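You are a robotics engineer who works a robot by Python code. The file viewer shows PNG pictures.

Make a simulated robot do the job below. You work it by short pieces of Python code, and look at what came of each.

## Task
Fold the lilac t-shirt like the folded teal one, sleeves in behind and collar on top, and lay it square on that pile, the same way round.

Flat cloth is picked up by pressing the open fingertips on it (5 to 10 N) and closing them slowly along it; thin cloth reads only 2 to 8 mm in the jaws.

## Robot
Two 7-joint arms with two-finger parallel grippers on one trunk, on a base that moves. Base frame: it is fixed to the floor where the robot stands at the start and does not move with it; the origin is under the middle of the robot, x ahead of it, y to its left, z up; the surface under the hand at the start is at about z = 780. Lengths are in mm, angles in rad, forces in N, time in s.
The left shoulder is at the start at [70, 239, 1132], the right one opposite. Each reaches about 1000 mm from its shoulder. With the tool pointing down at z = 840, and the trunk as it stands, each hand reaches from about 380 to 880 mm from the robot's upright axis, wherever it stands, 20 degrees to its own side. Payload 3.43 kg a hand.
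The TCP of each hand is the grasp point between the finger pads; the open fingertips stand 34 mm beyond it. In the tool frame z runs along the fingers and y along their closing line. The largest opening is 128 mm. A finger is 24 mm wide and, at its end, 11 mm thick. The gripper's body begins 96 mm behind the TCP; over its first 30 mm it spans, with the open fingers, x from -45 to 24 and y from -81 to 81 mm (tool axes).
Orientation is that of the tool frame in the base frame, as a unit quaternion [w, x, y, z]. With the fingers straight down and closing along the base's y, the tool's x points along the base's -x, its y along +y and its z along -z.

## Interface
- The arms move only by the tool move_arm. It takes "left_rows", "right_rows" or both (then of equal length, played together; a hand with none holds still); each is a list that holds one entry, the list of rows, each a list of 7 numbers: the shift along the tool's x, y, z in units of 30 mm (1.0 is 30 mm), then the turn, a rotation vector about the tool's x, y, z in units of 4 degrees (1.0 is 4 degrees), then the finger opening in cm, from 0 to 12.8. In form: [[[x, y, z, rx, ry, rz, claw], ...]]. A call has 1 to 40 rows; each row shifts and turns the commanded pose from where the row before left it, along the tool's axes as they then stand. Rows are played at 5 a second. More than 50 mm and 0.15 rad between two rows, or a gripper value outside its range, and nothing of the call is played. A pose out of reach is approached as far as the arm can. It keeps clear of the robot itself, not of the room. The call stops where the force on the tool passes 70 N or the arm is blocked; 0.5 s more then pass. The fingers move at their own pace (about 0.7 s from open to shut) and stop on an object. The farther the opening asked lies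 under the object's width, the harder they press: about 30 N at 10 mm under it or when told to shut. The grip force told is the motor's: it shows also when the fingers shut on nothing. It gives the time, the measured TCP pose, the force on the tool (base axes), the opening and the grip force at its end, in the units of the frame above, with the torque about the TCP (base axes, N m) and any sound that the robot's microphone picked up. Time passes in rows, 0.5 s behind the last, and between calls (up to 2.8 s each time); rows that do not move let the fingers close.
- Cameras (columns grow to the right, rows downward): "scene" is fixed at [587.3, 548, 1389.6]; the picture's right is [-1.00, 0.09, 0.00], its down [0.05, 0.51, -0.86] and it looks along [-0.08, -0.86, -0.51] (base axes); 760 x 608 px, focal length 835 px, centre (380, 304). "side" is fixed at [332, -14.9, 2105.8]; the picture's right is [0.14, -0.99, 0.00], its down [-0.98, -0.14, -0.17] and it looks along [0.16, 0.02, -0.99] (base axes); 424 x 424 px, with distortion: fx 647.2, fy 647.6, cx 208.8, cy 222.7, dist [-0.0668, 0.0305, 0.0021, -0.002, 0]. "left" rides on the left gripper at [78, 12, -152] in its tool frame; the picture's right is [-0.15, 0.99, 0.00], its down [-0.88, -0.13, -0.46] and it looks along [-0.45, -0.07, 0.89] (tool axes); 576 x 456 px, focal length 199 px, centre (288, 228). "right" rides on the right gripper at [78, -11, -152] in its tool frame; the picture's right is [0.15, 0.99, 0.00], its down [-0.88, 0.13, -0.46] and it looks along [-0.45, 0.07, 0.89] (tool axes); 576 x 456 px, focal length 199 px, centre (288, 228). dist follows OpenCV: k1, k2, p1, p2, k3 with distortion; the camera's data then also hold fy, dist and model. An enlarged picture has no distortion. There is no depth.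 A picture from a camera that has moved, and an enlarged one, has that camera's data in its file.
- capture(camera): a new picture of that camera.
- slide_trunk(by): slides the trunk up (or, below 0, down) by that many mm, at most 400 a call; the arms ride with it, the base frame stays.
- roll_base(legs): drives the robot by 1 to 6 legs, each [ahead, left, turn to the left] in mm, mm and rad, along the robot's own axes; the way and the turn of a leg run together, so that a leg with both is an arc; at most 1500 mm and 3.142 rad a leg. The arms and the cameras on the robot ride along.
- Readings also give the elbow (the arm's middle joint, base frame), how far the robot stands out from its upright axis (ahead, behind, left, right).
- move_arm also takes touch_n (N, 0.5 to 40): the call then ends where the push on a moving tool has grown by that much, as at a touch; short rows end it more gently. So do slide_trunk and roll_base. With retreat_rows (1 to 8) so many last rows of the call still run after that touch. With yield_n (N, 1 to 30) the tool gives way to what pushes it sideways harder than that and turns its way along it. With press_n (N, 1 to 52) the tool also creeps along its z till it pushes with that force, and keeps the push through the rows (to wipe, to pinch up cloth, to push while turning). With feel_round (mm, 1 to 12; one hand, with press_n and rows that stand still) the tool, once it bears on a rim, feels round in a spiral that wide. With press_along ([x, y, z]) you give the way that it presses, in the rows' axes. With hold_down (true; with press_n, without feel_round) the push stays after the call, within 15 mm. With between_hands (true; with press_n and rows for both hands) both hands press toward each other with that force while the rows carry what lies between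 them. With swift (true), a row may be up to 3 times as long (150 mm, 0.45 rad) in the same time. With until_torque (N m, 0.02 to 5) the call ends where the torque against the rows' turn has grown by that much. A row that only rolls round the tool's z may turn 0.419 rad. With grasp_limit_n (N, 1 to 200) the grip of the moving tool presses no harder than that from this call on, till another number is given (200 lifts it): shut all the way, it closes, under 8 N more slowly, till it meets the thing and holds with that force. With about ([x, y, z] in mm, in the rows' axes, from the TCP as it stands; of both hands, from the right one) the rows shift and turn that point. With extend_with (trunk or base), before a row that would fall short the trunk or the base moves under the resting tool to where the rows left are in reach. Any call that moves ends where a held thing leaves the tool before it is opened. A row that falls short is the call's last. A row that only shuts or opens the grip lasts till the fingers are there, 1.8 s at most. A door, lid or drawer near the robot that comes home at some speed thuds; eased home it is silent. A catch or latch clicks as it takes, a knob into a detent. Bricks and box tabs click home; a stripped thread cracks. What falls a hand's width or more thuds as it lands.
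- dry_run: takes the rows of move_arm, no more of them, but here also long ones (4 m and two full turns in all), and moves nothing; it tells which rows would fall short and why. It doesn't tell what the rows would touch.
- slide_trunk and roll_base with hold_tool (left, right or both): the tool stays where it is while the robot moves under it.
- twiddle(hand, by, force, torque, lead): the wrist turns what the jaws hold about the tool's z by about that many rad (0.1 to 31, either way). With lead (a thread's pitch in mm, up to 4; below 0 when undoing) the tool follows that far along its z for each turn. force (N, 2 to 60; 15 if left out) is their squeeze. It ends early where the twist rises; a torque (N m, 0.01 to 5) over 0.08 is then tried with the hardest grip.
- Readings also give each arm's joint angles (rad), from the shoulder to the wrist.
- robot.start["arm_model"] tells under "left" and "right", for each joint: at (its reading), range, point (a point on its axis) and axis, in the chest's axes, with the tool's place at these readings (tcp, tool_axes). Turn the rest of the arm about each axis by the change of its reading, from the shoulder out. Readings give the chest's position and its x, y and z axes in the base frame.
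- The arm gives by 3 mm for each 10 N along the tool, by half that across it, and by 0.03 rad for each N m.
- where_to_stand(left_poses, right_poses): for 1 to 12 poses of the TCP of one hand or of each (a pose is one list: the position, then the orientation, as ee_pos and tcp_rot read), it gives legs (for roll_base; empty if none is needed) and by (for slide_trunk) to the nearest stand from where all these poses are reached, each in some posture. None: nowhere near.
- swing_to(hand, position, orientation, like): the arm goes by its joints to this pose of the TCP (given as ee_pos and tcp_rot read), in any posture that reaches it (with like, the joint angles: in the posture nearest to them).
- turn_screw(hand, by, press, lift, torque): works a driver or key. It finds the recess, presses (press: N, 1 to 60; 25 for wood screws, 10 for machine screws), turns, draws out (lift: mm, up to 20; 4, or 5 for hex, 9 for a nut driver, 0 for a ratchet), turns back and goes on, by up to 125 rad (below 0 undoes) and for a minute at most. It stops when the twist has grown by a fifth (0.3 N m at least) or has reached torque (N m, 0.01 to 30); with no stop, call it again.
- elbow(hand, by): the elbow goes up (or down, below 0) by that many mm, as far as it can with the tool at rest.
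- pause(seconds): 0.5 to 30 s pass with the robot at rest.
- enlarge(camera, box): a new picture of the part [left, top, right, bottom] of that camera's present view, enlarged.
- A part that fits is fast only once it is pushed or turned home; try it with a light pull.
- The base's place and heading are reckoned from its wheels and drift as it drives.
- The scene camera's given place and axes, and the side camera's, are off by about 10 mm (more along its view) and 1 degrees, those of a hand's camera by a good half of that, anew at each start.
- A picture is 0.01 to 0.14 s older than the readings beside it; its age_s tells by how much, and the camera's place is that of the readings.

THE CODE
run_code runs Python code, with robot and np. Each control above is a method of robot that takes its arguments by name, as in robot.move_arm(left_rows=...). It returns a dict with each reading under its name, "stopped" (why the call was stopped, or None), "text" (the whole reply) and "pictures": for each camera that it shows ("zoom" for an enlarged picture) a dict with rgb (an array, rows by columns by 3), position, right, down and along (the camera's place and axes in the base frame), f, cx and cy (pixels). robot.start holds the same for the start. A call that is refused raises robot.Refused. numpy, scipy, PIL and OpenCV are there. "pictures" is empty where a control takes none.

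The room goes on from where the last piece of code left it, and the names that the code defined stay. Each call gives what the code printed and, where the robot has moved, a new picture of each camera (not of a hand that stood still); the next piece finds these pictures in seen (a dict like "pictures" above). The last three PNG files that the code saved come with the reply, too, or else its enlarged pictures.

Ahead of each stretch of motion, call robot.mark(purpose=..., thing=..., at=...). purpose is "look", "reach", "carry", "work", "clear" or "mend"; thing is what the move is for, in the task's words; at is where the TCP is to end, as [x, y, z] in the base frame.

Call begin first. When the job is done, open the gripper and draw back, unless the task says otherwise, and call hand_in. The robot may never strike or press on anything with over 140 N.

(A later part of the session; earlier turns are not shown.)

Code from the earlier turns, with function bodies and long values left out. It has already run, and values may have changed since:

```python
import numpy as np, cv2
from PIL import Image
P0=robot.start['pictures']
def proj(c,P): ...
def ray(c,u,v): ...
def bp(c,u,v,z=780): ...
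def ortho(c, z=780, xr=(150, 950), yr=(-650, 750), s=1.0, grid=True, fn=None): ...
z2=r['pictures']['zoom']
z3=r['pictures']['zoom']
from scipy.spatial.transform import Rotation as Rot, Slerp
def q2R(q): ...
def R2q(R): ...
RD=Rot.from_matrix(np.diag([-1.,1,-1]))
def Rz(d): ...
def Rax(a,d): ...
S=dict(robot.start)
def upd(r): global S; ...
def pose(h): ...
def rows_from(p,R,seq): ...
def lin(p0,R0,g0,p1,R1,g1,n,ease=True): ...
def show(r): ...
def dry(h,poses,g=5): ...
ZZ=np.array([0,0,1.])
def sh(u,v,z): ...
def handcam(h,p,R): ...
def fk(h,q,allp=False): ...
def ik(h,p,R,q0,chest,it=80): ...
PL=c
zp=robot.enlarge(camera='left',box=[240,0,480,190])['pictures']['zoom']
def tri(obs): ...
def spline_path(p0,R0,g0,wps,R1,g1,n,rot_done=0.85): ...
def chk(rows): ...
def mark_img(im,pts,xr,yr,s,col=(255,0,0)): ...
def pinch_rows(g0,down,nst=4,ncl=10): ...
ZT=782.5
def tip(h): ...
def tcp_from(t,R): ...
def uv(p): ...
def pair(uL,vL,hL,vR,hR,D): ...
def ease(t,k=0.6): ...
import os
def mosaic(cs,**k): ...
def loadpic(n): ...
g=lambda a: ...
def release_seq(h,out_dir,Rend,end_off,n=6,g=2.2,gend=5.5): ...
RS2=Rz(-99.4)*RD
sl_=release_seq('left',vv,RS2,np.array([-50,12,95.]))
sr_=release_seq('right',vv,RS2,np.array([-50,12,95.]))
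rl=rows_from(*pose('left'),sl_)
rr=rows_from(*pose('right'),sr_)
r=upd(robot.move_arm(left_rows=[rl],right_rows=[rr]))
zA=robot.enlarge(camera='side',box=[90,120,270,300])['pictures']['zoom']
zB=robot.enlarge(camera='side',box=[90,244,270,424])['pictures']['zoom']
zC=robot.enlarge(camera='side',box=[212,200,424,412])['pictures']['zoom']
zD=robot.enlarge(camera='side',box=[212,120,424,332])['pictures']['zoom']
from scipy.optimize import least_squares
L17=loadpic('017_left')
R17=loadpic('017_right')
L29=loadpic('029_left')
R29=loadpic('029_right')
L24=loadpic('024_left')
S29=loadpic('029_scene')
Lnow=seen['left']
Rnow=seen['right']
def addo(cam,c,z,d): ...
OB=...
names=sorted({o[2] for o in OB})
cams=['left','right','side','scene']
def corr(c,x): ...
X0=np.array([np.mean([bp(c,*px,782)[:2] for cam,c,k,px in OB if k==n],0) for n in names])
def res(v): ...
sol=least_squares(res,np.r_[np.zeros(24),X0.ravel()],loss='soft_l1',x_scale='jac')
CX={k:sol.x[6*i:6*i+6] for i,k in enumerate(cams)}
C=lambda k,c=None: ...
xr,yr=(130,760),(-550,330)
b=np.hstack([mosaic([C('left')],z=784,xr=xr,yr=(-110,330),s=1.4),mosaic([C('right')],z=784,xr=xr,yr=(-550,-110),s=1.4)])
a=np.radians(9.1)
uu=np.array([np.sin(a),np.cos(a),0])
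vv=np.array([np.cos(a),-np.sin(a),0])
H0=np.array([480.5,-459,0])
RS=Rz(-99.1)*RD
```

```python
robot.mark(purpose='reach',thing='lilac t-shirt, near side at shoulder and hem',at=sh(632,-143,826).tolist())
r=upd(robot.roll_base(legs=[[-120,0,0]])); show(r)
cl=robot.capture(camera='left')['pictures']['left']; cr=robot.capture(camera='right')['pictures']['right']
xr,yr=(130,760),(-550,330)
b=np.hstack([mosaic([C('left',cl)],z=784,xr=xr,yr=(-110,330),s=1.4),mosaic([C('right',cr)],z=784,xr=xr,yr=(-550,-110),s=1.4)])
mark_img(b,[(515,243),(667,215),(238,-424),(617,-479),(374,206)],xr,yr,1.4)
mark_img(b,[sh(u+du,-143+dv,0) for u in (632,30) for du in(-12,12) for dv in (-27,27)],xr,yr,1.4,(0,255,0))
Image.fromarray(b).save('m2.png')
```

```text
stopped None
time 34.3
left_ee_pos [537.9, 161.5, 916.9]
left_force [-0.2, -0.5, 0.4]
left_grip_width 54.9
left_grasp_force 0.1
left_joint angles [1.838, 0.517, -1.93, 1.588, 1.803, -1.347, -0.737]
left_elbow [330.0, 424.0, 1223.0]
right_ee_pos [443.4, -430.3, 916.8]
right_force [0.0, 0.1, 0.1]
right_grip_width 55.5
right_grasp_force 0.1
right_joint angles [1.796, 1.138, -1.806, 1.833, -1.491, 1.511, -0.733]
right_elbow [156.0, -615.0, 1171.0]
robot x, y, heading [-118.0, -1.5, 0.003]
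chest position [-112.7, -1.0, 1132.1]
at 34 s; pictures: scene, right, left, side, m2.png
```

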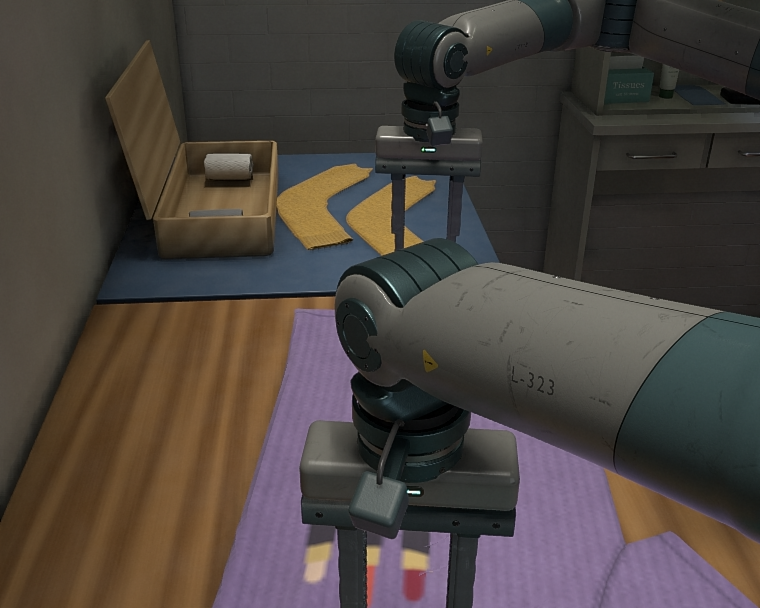

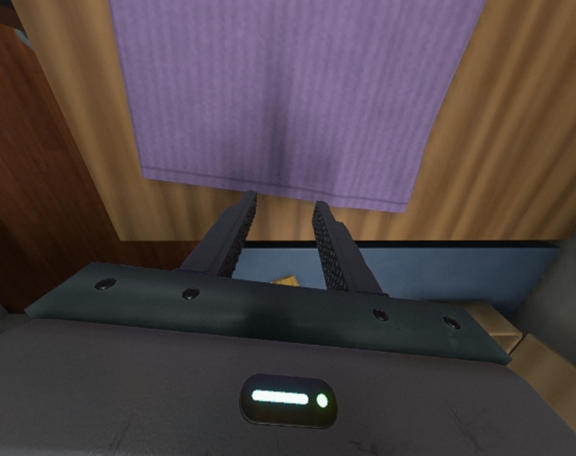

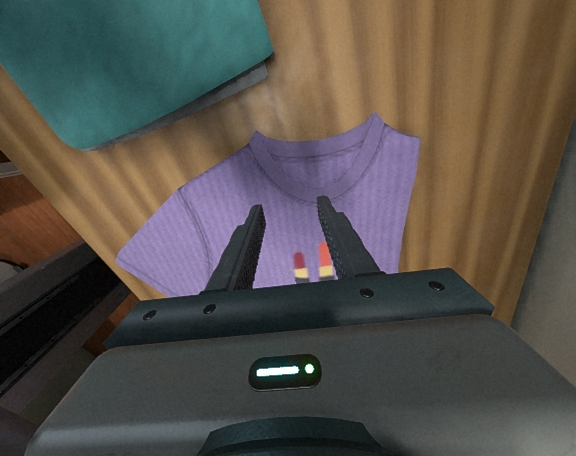

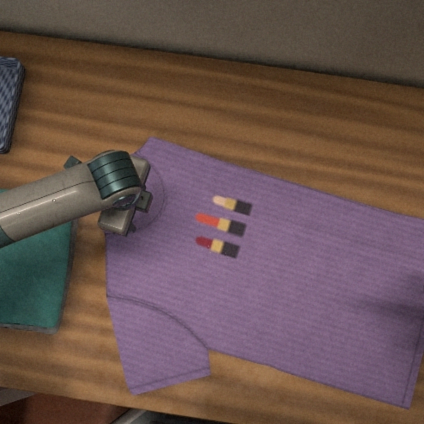

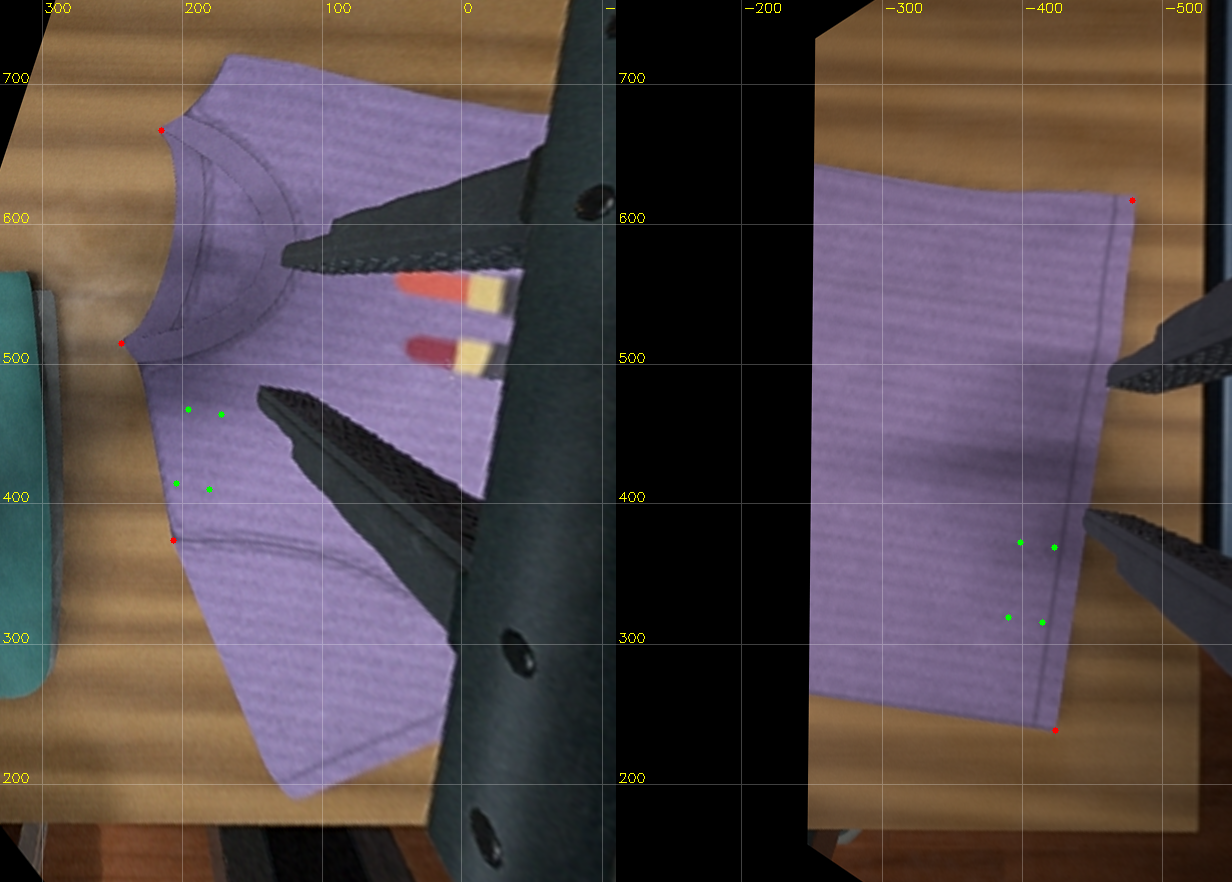

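```python
tL=sh(631,-141,823); tR=sh(30,-140,823)
pL,RL=pose('left'); pR,RR=pose('right')
rl=rows_from(pL,RL,spline_path(pL,RL,5.5,[tL+[14,-3,35],tL],RS,5.5,8))
rr=rows_from(pR,RR,spline_path(pR,RR,5.5,[tR+[14,-3,35],tR],RS,5.5,8))
print(chk(rl),chk(rr))
robot.mark(purpose='reach',thing='lilac t-shirt, near side at shoulder and hem',at=sh(631,-141,816).tolist())
r=upd(robot.move_arm(left_rows=[rl],right_rows=[rr])); print(uv(tip('left')),uv(tip('right')),r['stopped'])
pr=pinch_rows(5.5,6,nst=3,ncl=9)
r=upd(robot.move_arm(left_rows=[pr],right_rows=[pr],press_n=7)); show(r); print(uv(tip('left')),uv(tip('right')))
```

```text
(23.3, 0.002) (23.1, 0.0)
(631.3, -141.3, 6.9) (30.1, -140.2, 6.8) None
stopped None
time 51.2
left_ee_pos [440.7, 186.3, 816.5]
left_force [-0.2, -0.7, 7.6]
left_grip_width 7.8
left_grasp_force 4.4
left_joint angles [1.726, 0.654, -2.009, 1.934, 1.56, -1.203, -0.469]
left_elbow [309.0, 476.0, 1174.0]
right_ee_pos [347.1, -407.0, 816.4]
right_force [-0.6, 1.0, 7.1]
right_grip_width 4.0
right_grasp_force 7.9
right_joint angles [1.639, 1.265, -1.89, 2.14, -1.7, 1.339, -0.531]
right_elbow [110.0, -639.0, 1133.0]
robot x, y, heading [-118.0, -1.5, 0.003]
chest position [-115.1, -0.6, 1132.1]
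(630.8, -141.3, 0.0) (30.4, -139.7, -0.1)
at 51 s; pictures: scene, right, left, side
```

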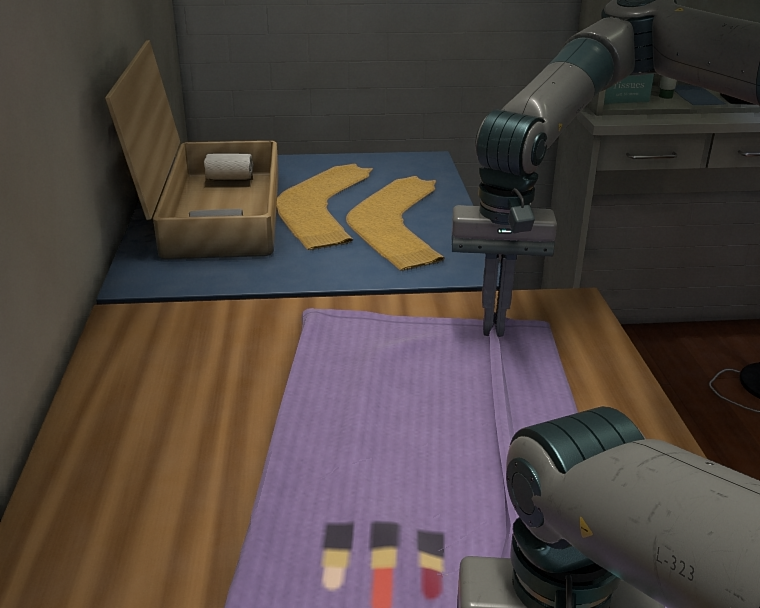

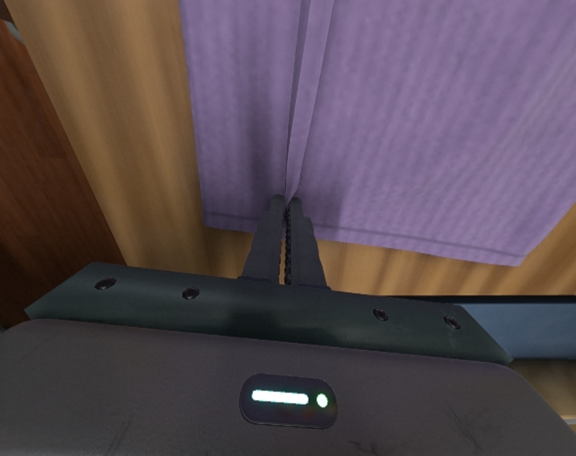

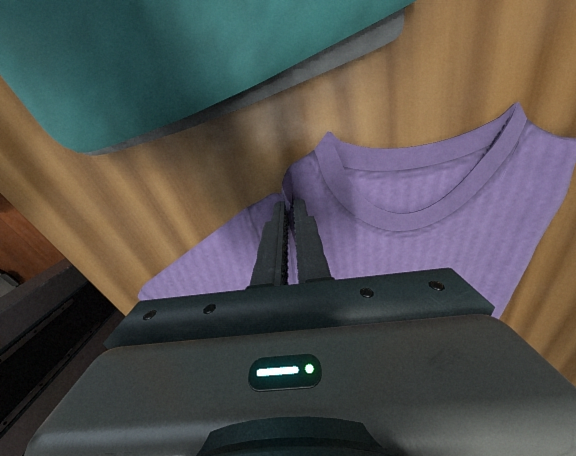

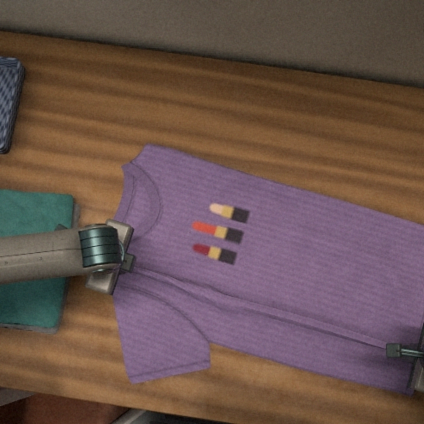

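```python
def side_uv(fn='m.png',z=785,ur=(-60,760),vr=(-420,260),s=1.6,extra=()):
    cs=[C('side')]+[C('side',robot.enlarge(camera='side',box=b)['pictures']['zoom']) for b in ([212,120,424,332],[90,120,270,300],[90,244,270,424],[212,212,424,424])]
    return uvmap(list(cs)+list(extra),fn,z,ur,vr,s)
def uvmap(cs,fn,z=785,ur=(-60,760),vr=(-420,260),s=1.6):
    us=np.arange(ur[1],ur[0],-1/s); vs=np.arange(vr[1],vr[0],-1/s); V,U=np.meshgrid(vs,us,indexing='ij')
    P=H0+U[...,None]*uu+V[...,None]*vv+ZZ*z; out=None
    for c in cs:
        px=np.nan_to_num(proj(c,P),nan=-100).astype(np.float32); im=cv2.remap(np.ascontiguousarray(c['rgb']),px[...,0],px[...,1],cv2.INTER_CUBIC)
        if out is None: out=im
        else:
            m=cv2.erode((im.sum(2)>0).astype(np.uint8),np.ones((7,7)))>0; out[m]=im[m]
    ov=out.copy()
    for v in range(int(np.ceil(vr[0]/50))*50,vr[1]+1,50): cv2.line(ov,(0,int((vr[1]-v)*s)),(out.shape[1],int((vr[1]-v)*s)),(255,255,255),1)
    for u in range(int(np.ceil(ur[0]/50))*50,ur[1]+1,50): cv2.line(ov,(int((ur[1]-u)*s),0),(int((ur[1]-u)*s),out.shape[0]),(255,255,255),1)
    out=cv2.addWeighted(out,0.82,ov,0.18,0)
    for v in range(int(np.ceil(vr[0]/50))*50,vr[1]+1,50): cv2.putText(out,str(v),(2,int((vr[1]-v)*s)-2),0,0.45,(255,255,0),1)
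    for u in range(int(np.ceil(ur[0]/50))*50,ur[1]+1,50): cv2.putText(out,str(u),(int((ur[1]-u)*s)+2,12),0,0.45,(255,255,0),1)
    if fn: Image.fromarray(out).save(fn)
    return out
_=side_uv(vr=(-380,200))
```

```text
at 51 s; pictures: m.png
```

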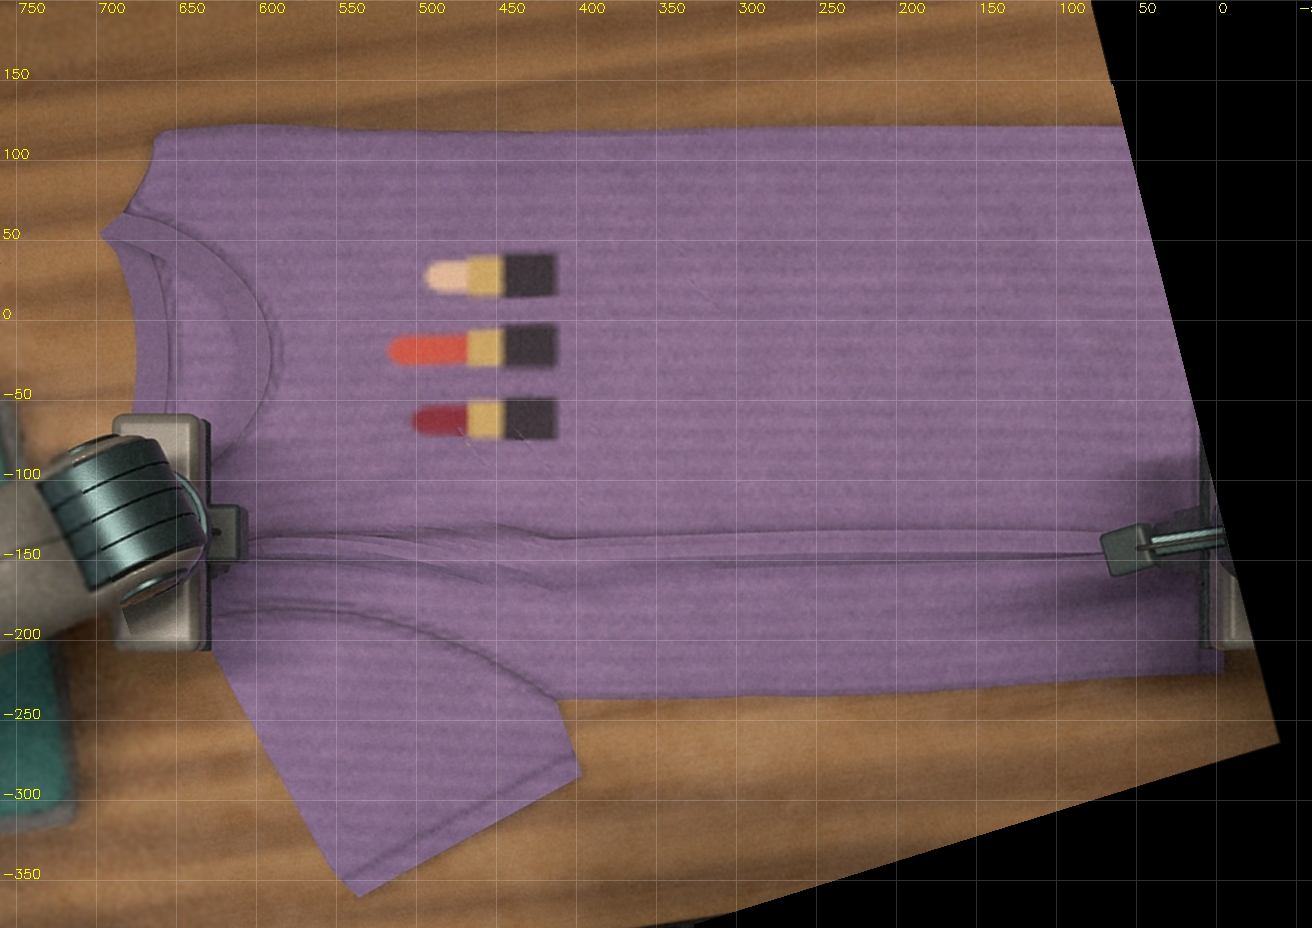

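```python
D0=np.linalg.norm(tip('left')-tip('right')); print(D0)
liftL=[];liftR=[]; n=17
for i in range(1,n+1):
    t=ease(i/n); th=np.sin(t*np.pi/2)*0.25+0.75*t
    a_,b_=pair(630.8,-141+263*t,250*th,-140+250*t,238*th,D0+1)
    Rq=Rax(uu,-8*t)*RS
    liftL.append((tcp_from(a_,Rq),Rq,0)); liftR.append((tcp_from(b_,Rq),Rq,0))
def mklay():
    layL=[];layR=[]; n=21
    for i in range(1,n+1):
        t=ease(i/n); td=np.interp(t,[0,0.12,1],[0,0.06,1])
        a_,b_=pair(630.8,122-267*t,250-240*td,110-254*t,238-229*td,D0+1)
        Rq=Rax(uu,-8-13*t)*RS
        layL.append((tcp_from(a_,Rq),Rq,0)); layR.append((tcp_from(b_,Rq),Rq,0))
    return layL,layR
layL,layR=mklay()
txt=robot.dry_run(left_rows=[rows_from(*pose('left'),liftL+layL)],right_rows=[rows_from(*pose('right'),liftR+layR)])['text']; print(txt)
if 'every row is in reach' in txt:
    robot.mark(purpose='work',thing='lilac t-shirt, fold near side and sleeve behind',at=liftL[-1][0].tolist())
    r=upd(robot.move_arm(left_rows=[rows_from(*pose('left'),liftL)],right_rows=[rows_from(*pose('right'),liftR)])); show(r)
    print(uv(tip('left')),uv(tip('right')),np.linalg.norm(tip('left')-tip('right')))
    z=robot.enlarge(camera='left',box=[180,100,420,290]); z=robot.enlarge(camera='side',box=[90,100,424,424]); z=robot.enlarge(camera='scene',box=[130,250,580,608])
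```

```text
600.4310727378668
every row is in reach
stopped None
time 55.4
left_ee_pos [696.9, 144.4, 1062.5]
left_force [-0.6, -0.4, -0.8]
left_grip_width 4.3
left_grasp_force 30.7
left_joint angles [1.881, 0.218, -1.799, 0.789, 1.843, -1.548, -1.176]
left_elbow [360.0, 300.0, 1255.0]
right_ee_pos [590.1, -446.3, 1050.3]
right_force [-0.7, 1.3, -0.1]
right_grip_width 4.0
right_grasp_force 8.9
right_joint angles [1.899, 0.867, -1.703, 1.295, -1.484, 1.628, -0.993]
right_elbow [238.0, -546.0, 1225.0]
robot x, y, heading [-118.0, -1.5, 0.003]
chest position [-112.3, -1.1, 1131.7]
(630.1, 122.8, 246.3) (29.6, 110.8, 234.1) 600.733292597426
at 57 s; pictures: scene, right, left, side, 055_zoom.png, 056_zoom.png, 057_zoom.png
```

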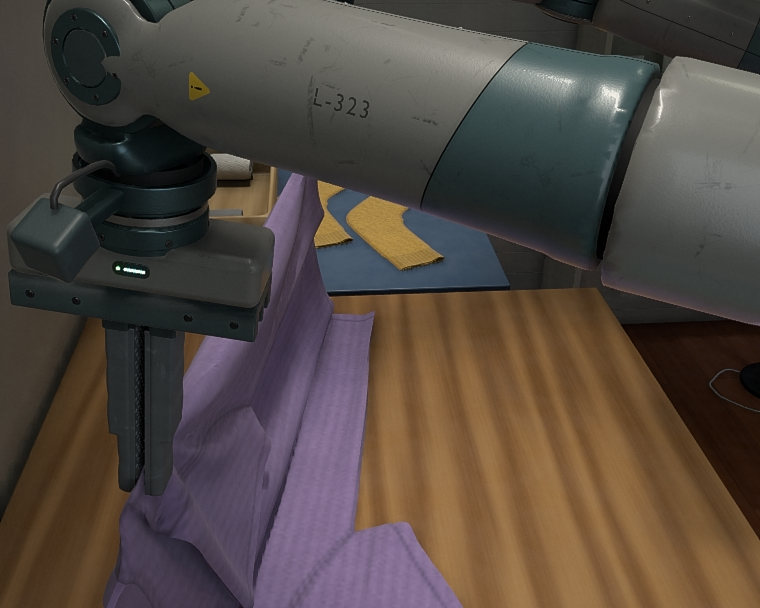

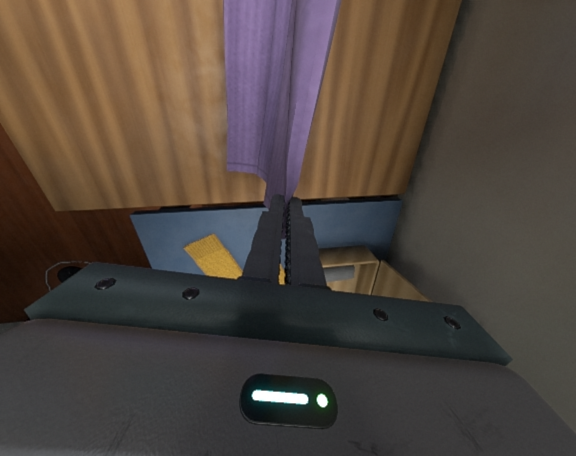

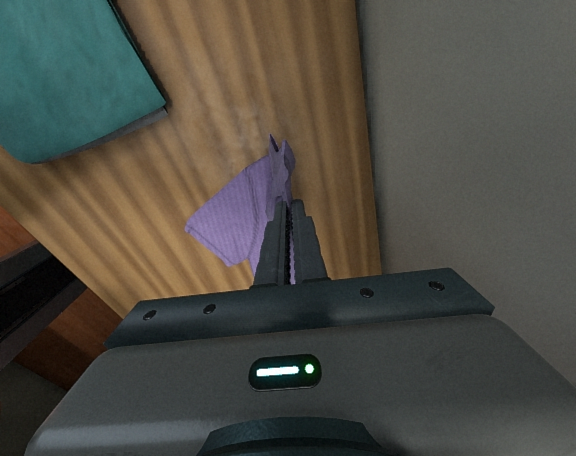

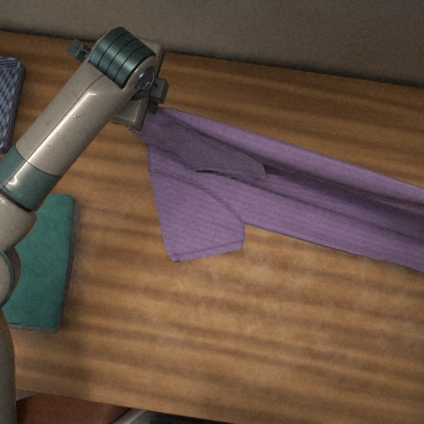

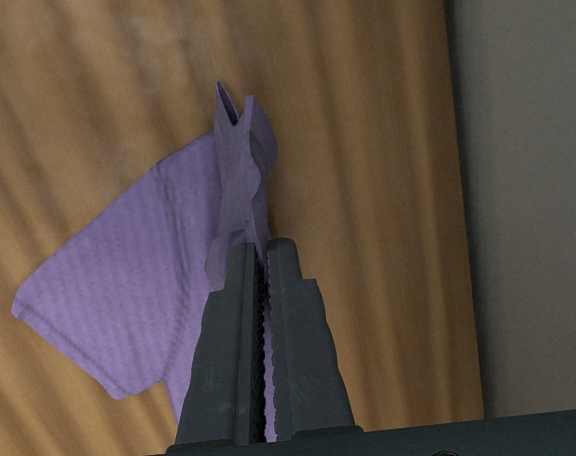

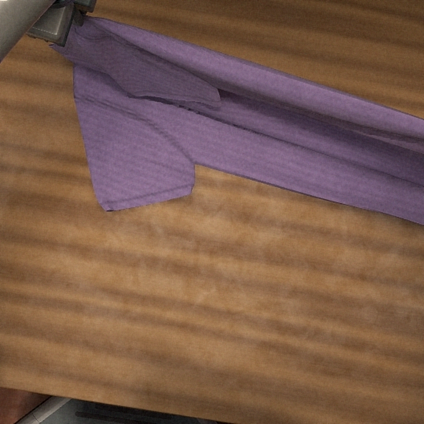

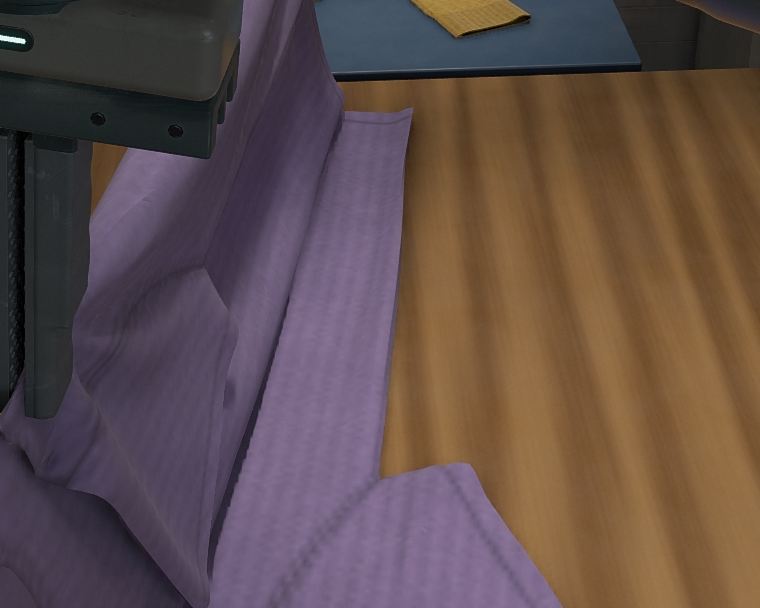

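```python
robot.mark(purpose='work',thing='lilac t-shirt, fold near side and sleeve behind',at=layL[-1][0].tolist())
r=upd(robot.move_arm(left_rows=[rows_from(*pose('left'),layL)],right_rows=[rows_from(*pose('right'),layR)])); show(r)
print(uv(tip('left')),uv(tip('right')),np.linalg.norm(tip('left')-tip('right')))
seen['side']=robot.capture(camera='side')['pictures']['side']
_=side_uv(vr=(-260,220))
```

```text
stopped None
time 61.5
left_ee_pos [425.5, 188.8, 823.7]
left_force [0.1, -0.6, 0.3]
left_grip_width 4.3
left_grasp_force 30.3
left_joint angles [1.717, 0.761, -2.04, 2.25, 1.026, -1.161, -0.089]
left_elbow [282.0, 513.0, 1167.0]
right_ee_pos [330.4, -404.4, 824.2]
right_force [0.3, 1.0, 0.9]
right_grip_width 4.0
right_grasp_force 8.4
right_joint angles [1.553, 1.412, -1.868, 2.424, -2.168, 1.243, -0.279]
right_elbow [49.0, -658.0, 1122.0]
robot x, y, heading [-118.0, -1.6, 0.003]
chest position [-114.3, -0.7, 1132.7]
(631.0, -144.7, 9.4) (30.4, -144.8, 9.9) 600.6129257190337
at 62 s; pictures: scene, right, left, side, m.png
```

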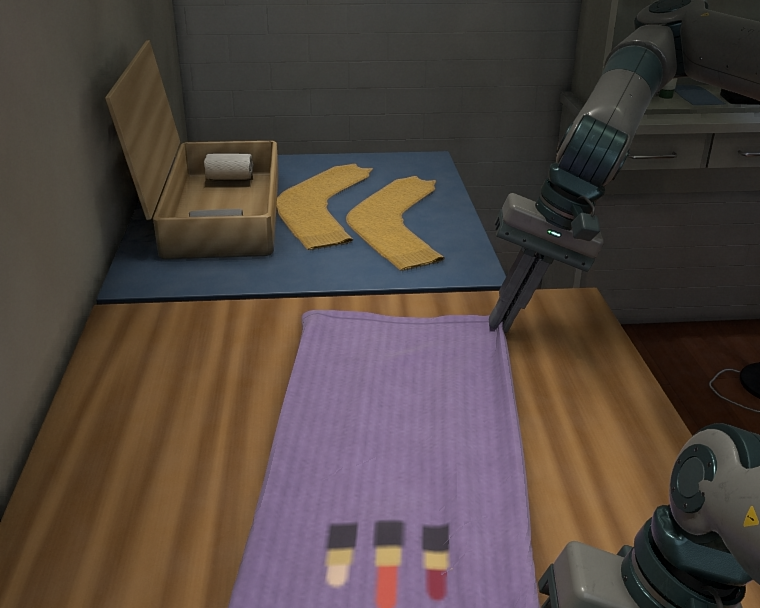

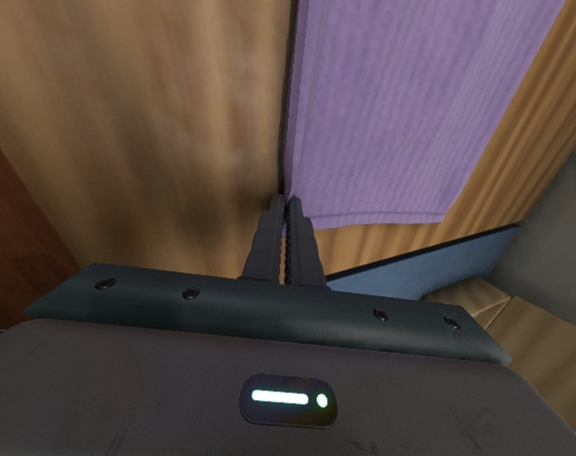

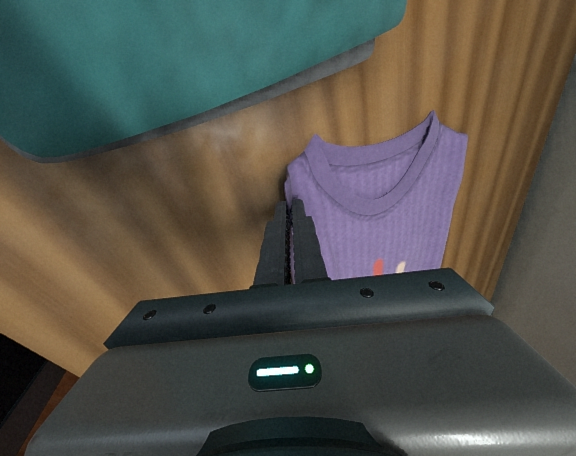

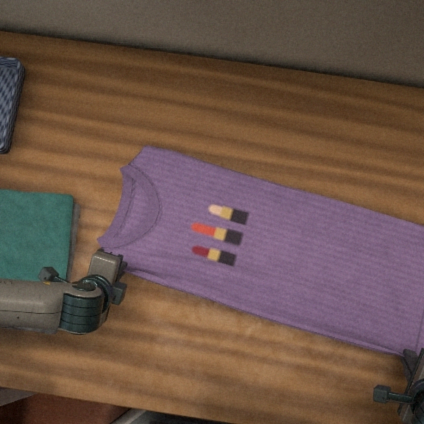

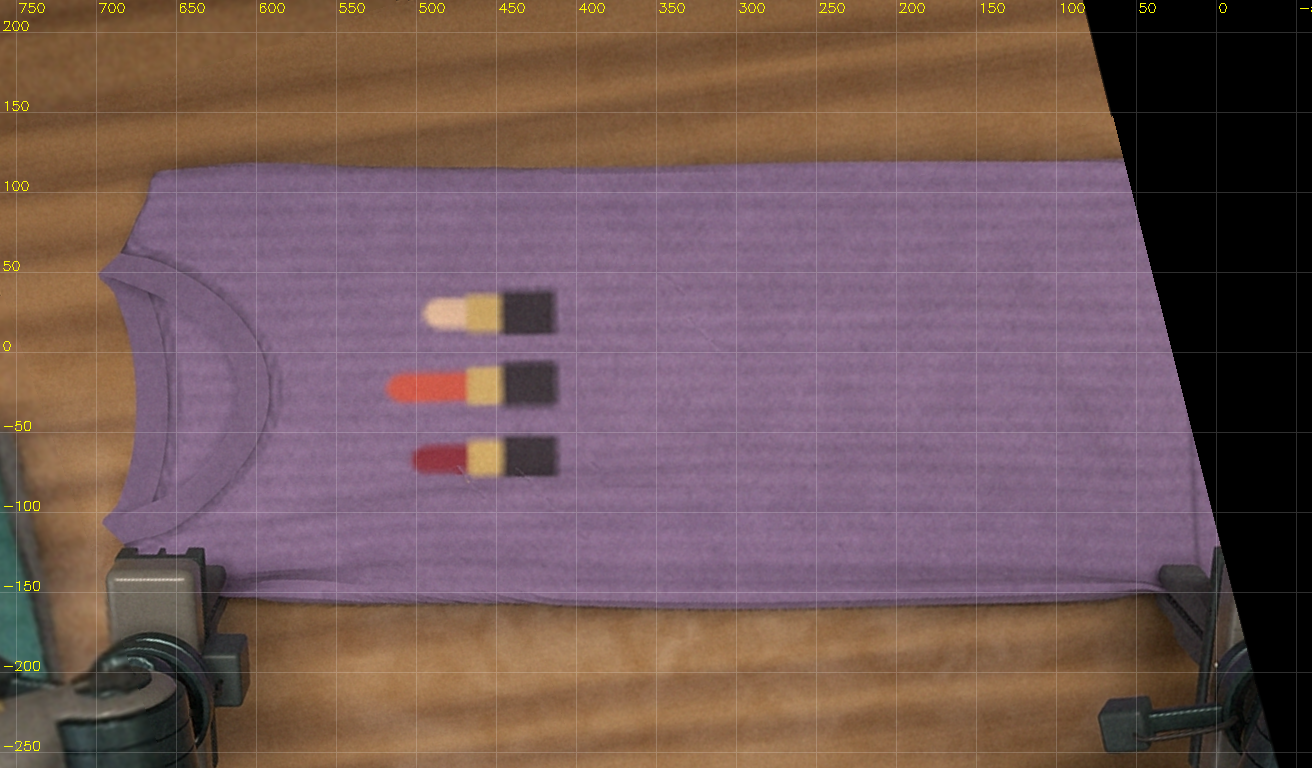

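```python
L34=cl; L57=loadpic([f[:-4] for f in sorted(os.listdir('pics')) if f.endswith('_left.png') and f>='050'][1]) if False else None
def tri2(obs): return tri([(corr(c,CX[k]),u,v) for k,c,u,v in obs])
print('teal far fold corner',tri2([('left',z2,69,148),('right',z3,530,343),('left',zp,258/2,904/2),('left',cl,274,52),('left',L24,384,74)]))
print('teal near fold corner',tri2([('left',zp,146/2,290/2),('left',cl,78,148),('left',L24,243,141)]))
zpc=C('left',zp)
for z in (806,812,818):
    print(z,{n:bp(zpc,u/2,v/2,z)[:2].round().tolist() for n,(u,v) in dict(fold_near=(143,285),fold_far=(257,905),sh_near=(945,60),sh_far=(880,785),tip_near=(993,257),tip_far=(948,633),fold_mid=(187,600)).items()})
im=mosaic([zpc],z=812,xr=(220,620),yr=(240,720),s=2.2); im2=mosaic([C('side')],z=812,xr=(220,620),yr=(240,480),s=2.2)
Image.fromarray(np.hstack([im,im2])).save('m.png')
print(robot.dry_run(left_rows=[[[0,0,0,0,0,0,0]]])['text'])
```

```text
teal far fold corner (array([566. , 305.9, 810.4]), [[-1.2, -1.7], [-3.8, 2.2], [-0.5, -0.1], [-1.0, -2.8], [0.1, 0.3]])
teal near fold corner (array([296.5, 294.1, 805.6]), [[-0.9, -2.9], [-0.6, -0.0], [1.1, -0.5]])
806 {'fold_near': [297.0, 294.0], 'fold_far': [568.0, 306.0], 'sh_near': [275.0, 614.0], 'sh_far': [552.0, 634.0], 'tip_near': [339.0, 645.0], 'tip_far': [483.0, 655.0], 'fold_mid': [416.0, 292.0]}
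812 {'fold_near': [298.0, 294.0], 'fold_far': [566.0, 306.0], 'sh_near': [277.0, 610.0], 'sh_far': [550.0, 630.0], 'tip_near': [340.0, 641.0], 'tip_far': [482.0, 651.0], 'fold_mid': [416.0, 293.0]}
818 {'fold_near': [300.0, 294.0], 'fold_far': [565.0, 306.0], 'sh_near': [278.0, 607.0], 'sh_far': [549.0, 627.0], 'tip_near': [341.0, 637.0], 'tip_far': [481.0, 647.0], 'fold_mid': [416.0, 293.0]}
every row is in reach
at 62 s; pictures: scene, side, m.png
```

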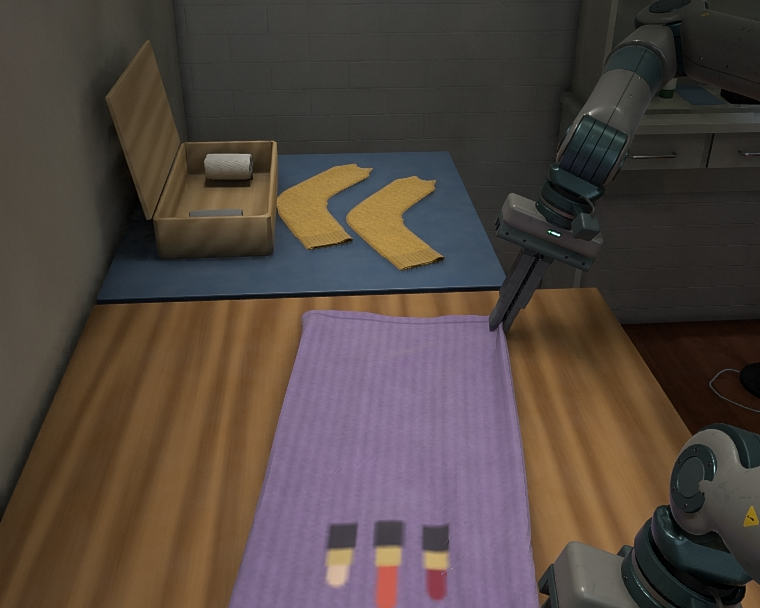

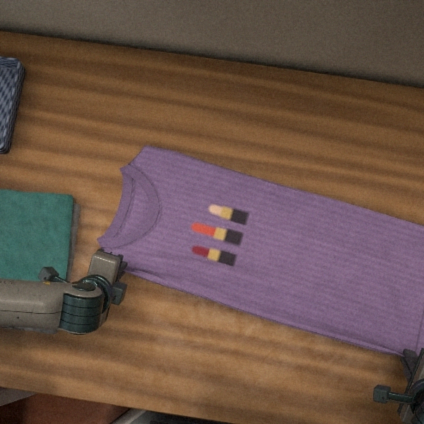

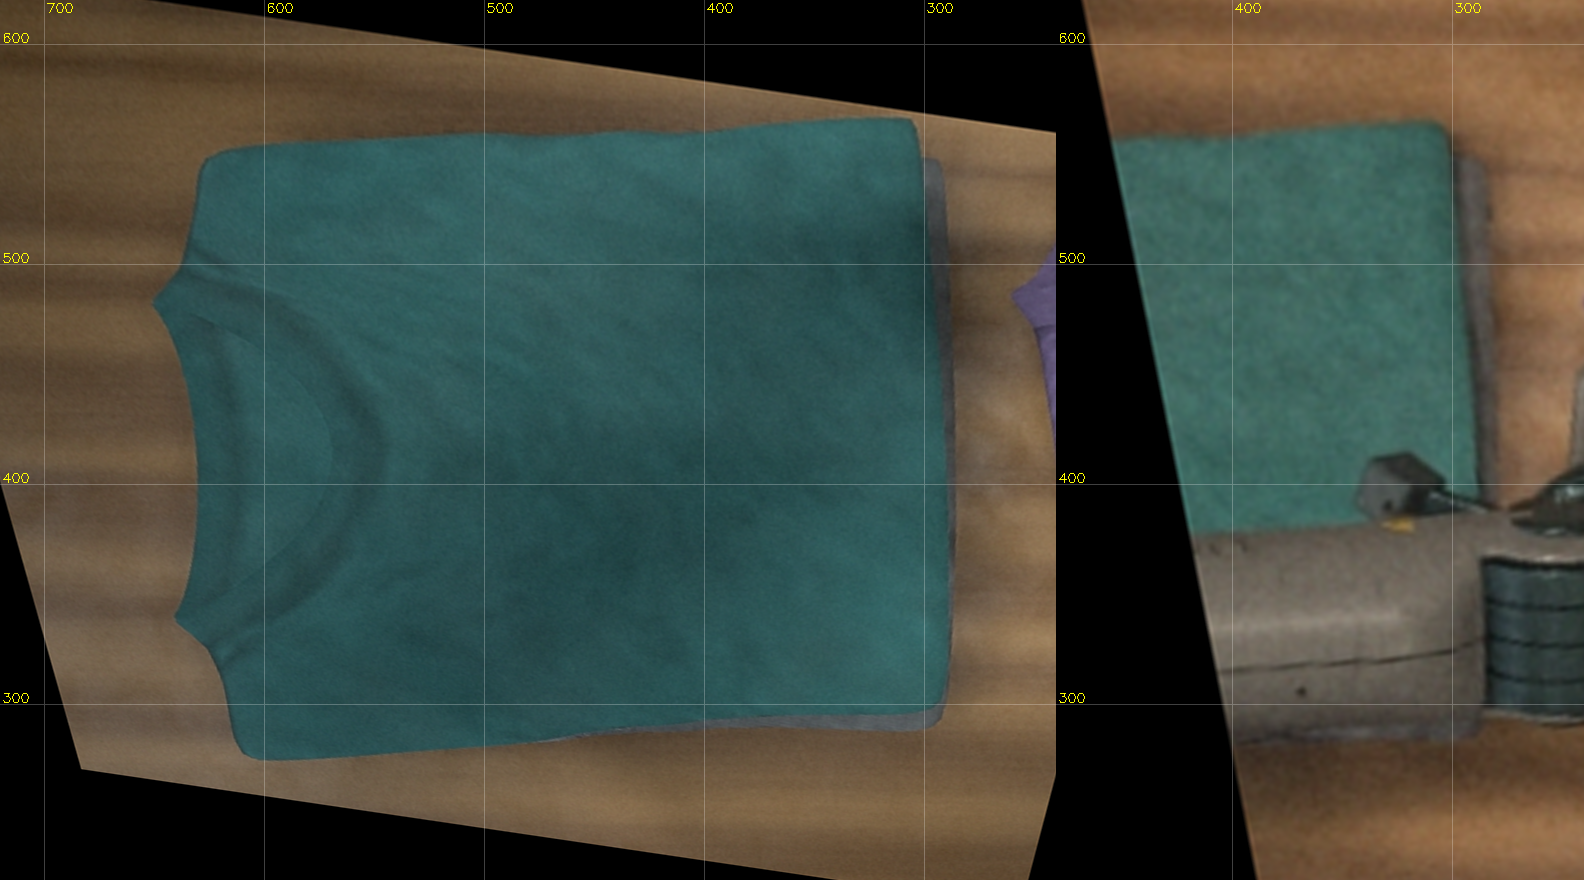

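```python
ap=np.radians(-3.3); up=np.array([np.sin(ap),np.cos(ap),0]); vp=np.array([np.cos(ap),-np.sin(ap),0]); T0=np.array([431.,293,0]); RP=Rz(3.3)*RD
def pl(u,v,z): return T0+u*up+v*vp+z*ZZ
def ikb(h,p,R,q,b,it=30):
    Rb=Rz(b[2]); pp=Rb.inv().apply(np.asarray(p)-[b[0],b[1],0]); q,e,m,el=ik(h,pp,Rb.inv()*R,q,np.array([3,0,b[3]]),it); return q,e,m,Rb.apply(el)+[b[0],b[1],0]
RM=Rz(-9.1)*RD; qp={}
for ch in (1132,1250):
  for h,v in (('left',-122),('right',85)):
    q=S[h+'_joint angles']
    for t,RR in [(sh(335,v,ZT+100),Rz(-50)*RD),(sh(335,v,ZT),RM),(sh(335,v,ZT+200),RM),(sh(335,v,ZT+420),RM)]:
        q,e,m,el=ikb(h,tcp_from(t,RR),RR,q,(-118,0,0,ch)); print(ch,h,t.round(),round(e),round(m,2),q.round(2),el.round())
    qp[h]=q
out=[]
for bx,by in ((-118,0),(-80,60),(-50,100),(-20,60),(-20,120)):
  for hd in (35,50,62):
    for ch in (1250,1350):
      ms=[];es=[]
      for h,v in (('left',-103.5),('right',103.5)):
        q=qp[h]
        for u,z,tl in ((390,1190,25),(200,1000,30),(20,825,35)):
            RR=Rax(vp,tl)*RP; q,e,m,el=ikb(h,tcp_from(pl(u,v,z),RR),RR,q,(bx,by,hd,ch),25); ms.append(round(m,2)); es.append(e)
      out.append((min(ms),round(max(es)),bx,by,hd,ch,ms))
for o in sorted(out,key=lambda o:(o[1]>2,-o[0]))[:16]: print(o)
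```

```text
1132 left [ 413. -109.  882.] 0 0.44 [ 1.72  0.04 -1.71  1.61  1.72 -1.44  0.68] [ 375.  225. 1193.]
1132 left [ 413. -109.  782.] 0 0.42 [ 1.6   0.02 -1.84  1.59  1.6  -1.3   1.41] [ 379.  216. 1140.]
1132 left [ 413. -109.  982.] 0 0.44 [ 1.87  0.04 -1.63  1.56  1.87 -1.53  1.35] [ 361.  225. 1258.]
1132 left [ 413. -109. 1202.] 0 0.27 [ 2.24 -0.03 -1.64  1.19  2.23 -1.74  1.09] [ 286.  195. 1397.]
1132 right [ 617. -142.  882.] 0 0.52 [ 1.68  0.36 -1.74  1.18 -1.42  1.49 -1.47] [ 360. -360. 1174.]
1132 right [ 617. -142.  782.] 0 0.63 [ 1.54  0.35 -1.76  1.15 -1.51  1.38 -2.19] [ 363. -355. 1116.]
1132 right [ 617. -142.  982.] 0 0.37 [ 1.79  0.35 -1.68  1.12 -1.37  1.64 -2.21] [ 354. -352. 1223.]
1132 right [ 617. -142. 1202.] 0 0.1 [ 2.11  0.1  -1.87  0.54 -1.09  1.91 -2.54] [ 323. -250. 1346.]
1250 left [ 413. -109.  882.] 0 0.43 [ 1.51  0.03 -1.77  1.58  1.52 -1.37  0.69] [ 378.  220. 1222.]
1250 left [ 413. -109.  782.] 0 0.4 [ 1.36  0.   -1.84  1.48  1.38 -1.29  1.37] [ 367.  211. 1153.]
1250 left [ 413. -109.  982.] 0 0.44 [ 1.63  0.04 -1.65  1.61  1.63 -1.5   1.41] [ 379.  227. 1275.]
1250 left [ 413. -109. 1202.] 0 0.33 [ 1.98  0.02 -1.52  1.44  1.97 -1.68  1.29] [ 343.  218. 1423.]
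1250 right [ 617. -142.  882.] 0 0.68 [ 1.53  0.34 -1.81  1.14 -1.49  1.33 -1.48] [ 364. -352. 1230.]
1250 right [ 617. -142.  782.] 0 0.69 [ 1.39  0.29 -1.83  1.01 -1.55  1.22 -2.25] [ 362. -330. 1169.]
1250 right [ 617. -142.  982.] 0 0.54 [ 1.66  0.36 -1.76  1.18 -1.43  1.46 -2.18] [ 361. -360. 1284.]
1250 right [ 617. -142. 1202.] 0 0.29 [ 1.97  0.28 -1.78  0.96 -1.2   1.72 -2.31] [ 339. -324. 1411.]
(np.float64(0.14), 0, -50, 100, 35, 1350, [np.float64(0.32), np.float64(0.34), np.float64(0.14), np.float64(0.3), np.float64(0.59), np.float64(0.45)])
(np.float64(0.13), 0, -50, 100, 35, 1250, [np.float64(0.27), np.float64(0.37), np.float64(0.13), np.float64(0.22), np.float64(0.67), np.float64(0.47)])
(np.float64(0.13), 0, -20, 60, 35, 1350, [np.float64(0.32), np.float64(0.34), np.float64(0.24), np.float64(0.13), np.float64(0.58), np.float64(0.47)])
(np.float64(0.12), 0, -20, 120, 35, 1350, [np.float64(0.31), np.float64(0.34), np.float64(0.12), np.float64(0.38), np.float64(0.54), np.float64(0.45)])
(np.float64(0.09), 0, -20, 120, 35, 1250, [np.float64(0.26), np.float64(0.36), np.float64(0.09), np.float64(0.34), np.float64(0.63), np.float64(0.44)])
(np.float64(0.05), 0, -20, 60, 50, 1350, [np.float64(0.37), np.float64(0.35), np.float64(0.05), np.float64(0.63), np.float64(0.51), np.float64(0.3)])
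(np.float64(0.02), 0, -20, 60, 50, 1250, [np.float64(0.31), np.float64(0.36), np.float64(0.02), np.float64(0.58), np.float64(0.59), np.float64(0.41)])
(np.float64(0.0), 2, -80, 60, 50, 1350, [np.float64(0.39), np.float64(0.36), np.float64(0.0), np.float64(0.62), np.float64(0.58), np.float64(0.49)])
(np.float64(0.14), 110, -118, 0, 35, 1250, [np.float64(0.3), np.float64(0.36), np.float64(0.29), np.float64(0.14), np.float64(0.62), np.float64(0.61)])
(np.float64(0.12), 94, -118, 0, 35, 1350, [np.float64(0.37), np.float64(0.38), np.float64(0.29), np.float64(0.12), np.float64(0.6), np.float64(0.61)])
(np.float64(0.12), 36, -80, 60, 35, 1250, [np.float64(0.28), np.float64(0.36), np.float64(0.19), np.float64(0.12), np.float64(0.7), np.float64(0.5)])
(np.float64(0.11), 21, -80, 60, 35, 1350, [np.float64(0.33), np.float64(0.35), np.float64(0.2), np.float64(0.11), np.float64(0.65), np.float64(0.46)])
(np.float64(0.09), 10, -20, 60, 35, 1250, [np.float64(0.26), np.float64(0.35), np.float64(0.22), np.float64(0.09), np.float64(0.65), np.float64(0.46)])
(np.float64(0.04), 42, -118, 0, 50, 1250, [np.float64(0.34), np.float64(0.39), np.float64(0.04), np.float64(0.25), np.float64(0.69), np.float64(0.53)])
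(np.float64(0.03), 27, -118, 0, 50, 1350, [np.float64(0.44), np.float64(0.37), np.float64(0.03), np.float64(0.25), np.float64(0.65), np.float64(0.5)])
(np.float64(0.0), 82, -118, 0, 62, 1250, [np.float64(0.18), np.float64(0.15), np.float64(0.0), np.float64(0.38), np.float64(0.65), np.float64(0.48)])
at 62 s; pictures: none, as the robot has not moved
```

```python
zb=robot.enlarge(camera='side',box=[0,324,100,424])['pictures']['zoom']
zb2=robot.enlarge(camera='side',box=[0,224,200,424])['pictures']['zoom']
zb3=robot.enlarge(camera='side',box=[100,224,300,424])['pictures']['zoom']
Image.fromarray(np.hstack([g(zb['rgb']),g(zb2['rgb']),g(zb3['rgb'])])).resize((1908,636),Image.LANCZOS).save('a.png')
Image.fromarray(np.hstack([g(loadpic('012_side')['rgb'])[330:],g(seen['side']['rgb'])[330:]])).resize((1696,188),Image.LANCZOS).save('b.png')
for px in [(35,395),(0,410),(100,408),(100,424)]:
    print(px,[bp(C('side'),*px,z).round().tolist() for z in (0,250,700)])
print('right cam base corner',[bp(C('right',loadpic('024_right')),168,77,z).round().tolist() for z in (100,200,300)],[bp(C('right',loadpic('024_right')),208,120,z).round().tolist() for z in (100,200,300)])
print('left cam base corner',[bp(C('left',L24),204,201,z).round().tolist() for z in (100,200,300)],[bp(C('left',L24),209,180,z).round().tolist() for z in (100,200,300)])
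print('plant',[bp(C('left',L24),15,38,z).round().tolist() for z in (800,900,1000)])
```

```text
(35, 395) [[56.0, 510.0, 0.0], [89.0, 448.0, 250.0], [148.0, 335.0, 700.0]]
(0, 410) [[-7.0, 612.0, 0.0], [34.0, 538.0, 250.0], [107.0, 403.0, 700.0]]
(100, 408) [[47.0, 299.0, 0.0], [81.0, 262.0, 250.0], [142.0, 194.0, 700.0]]
(100, 424) [[-2.0, 291.0, 0.0], [38.0, 254.0, 250.0], [110.0, 189.0, 700.0]]
right cam base corner [[-355.0, -60.0, 100.0], [-289.0, -84.0, 200.0], [-222.0, -108.0, 300.0]] [[-193.0, -252.0, 100.0], [-142.0, -258.0, 200.0], [-90.0, -264.0, 300.0]]
left cam base corner [[-376.0, 81.0, 100.0], [-303.0, 99.0, 200.0], [-230.0, 116.0, 300.0]] [[-269.0, 192.0, 100.0], [-206.0, 199.0, 200.0], [-142.0, 207.0, 300.0]]
plant [[-58.0, 608.0, 800.0], [60.0, 532.0, 900.0], [178.0, 455.0, 1000.0]]
at 62 s; pictures: a.png, b.png
```

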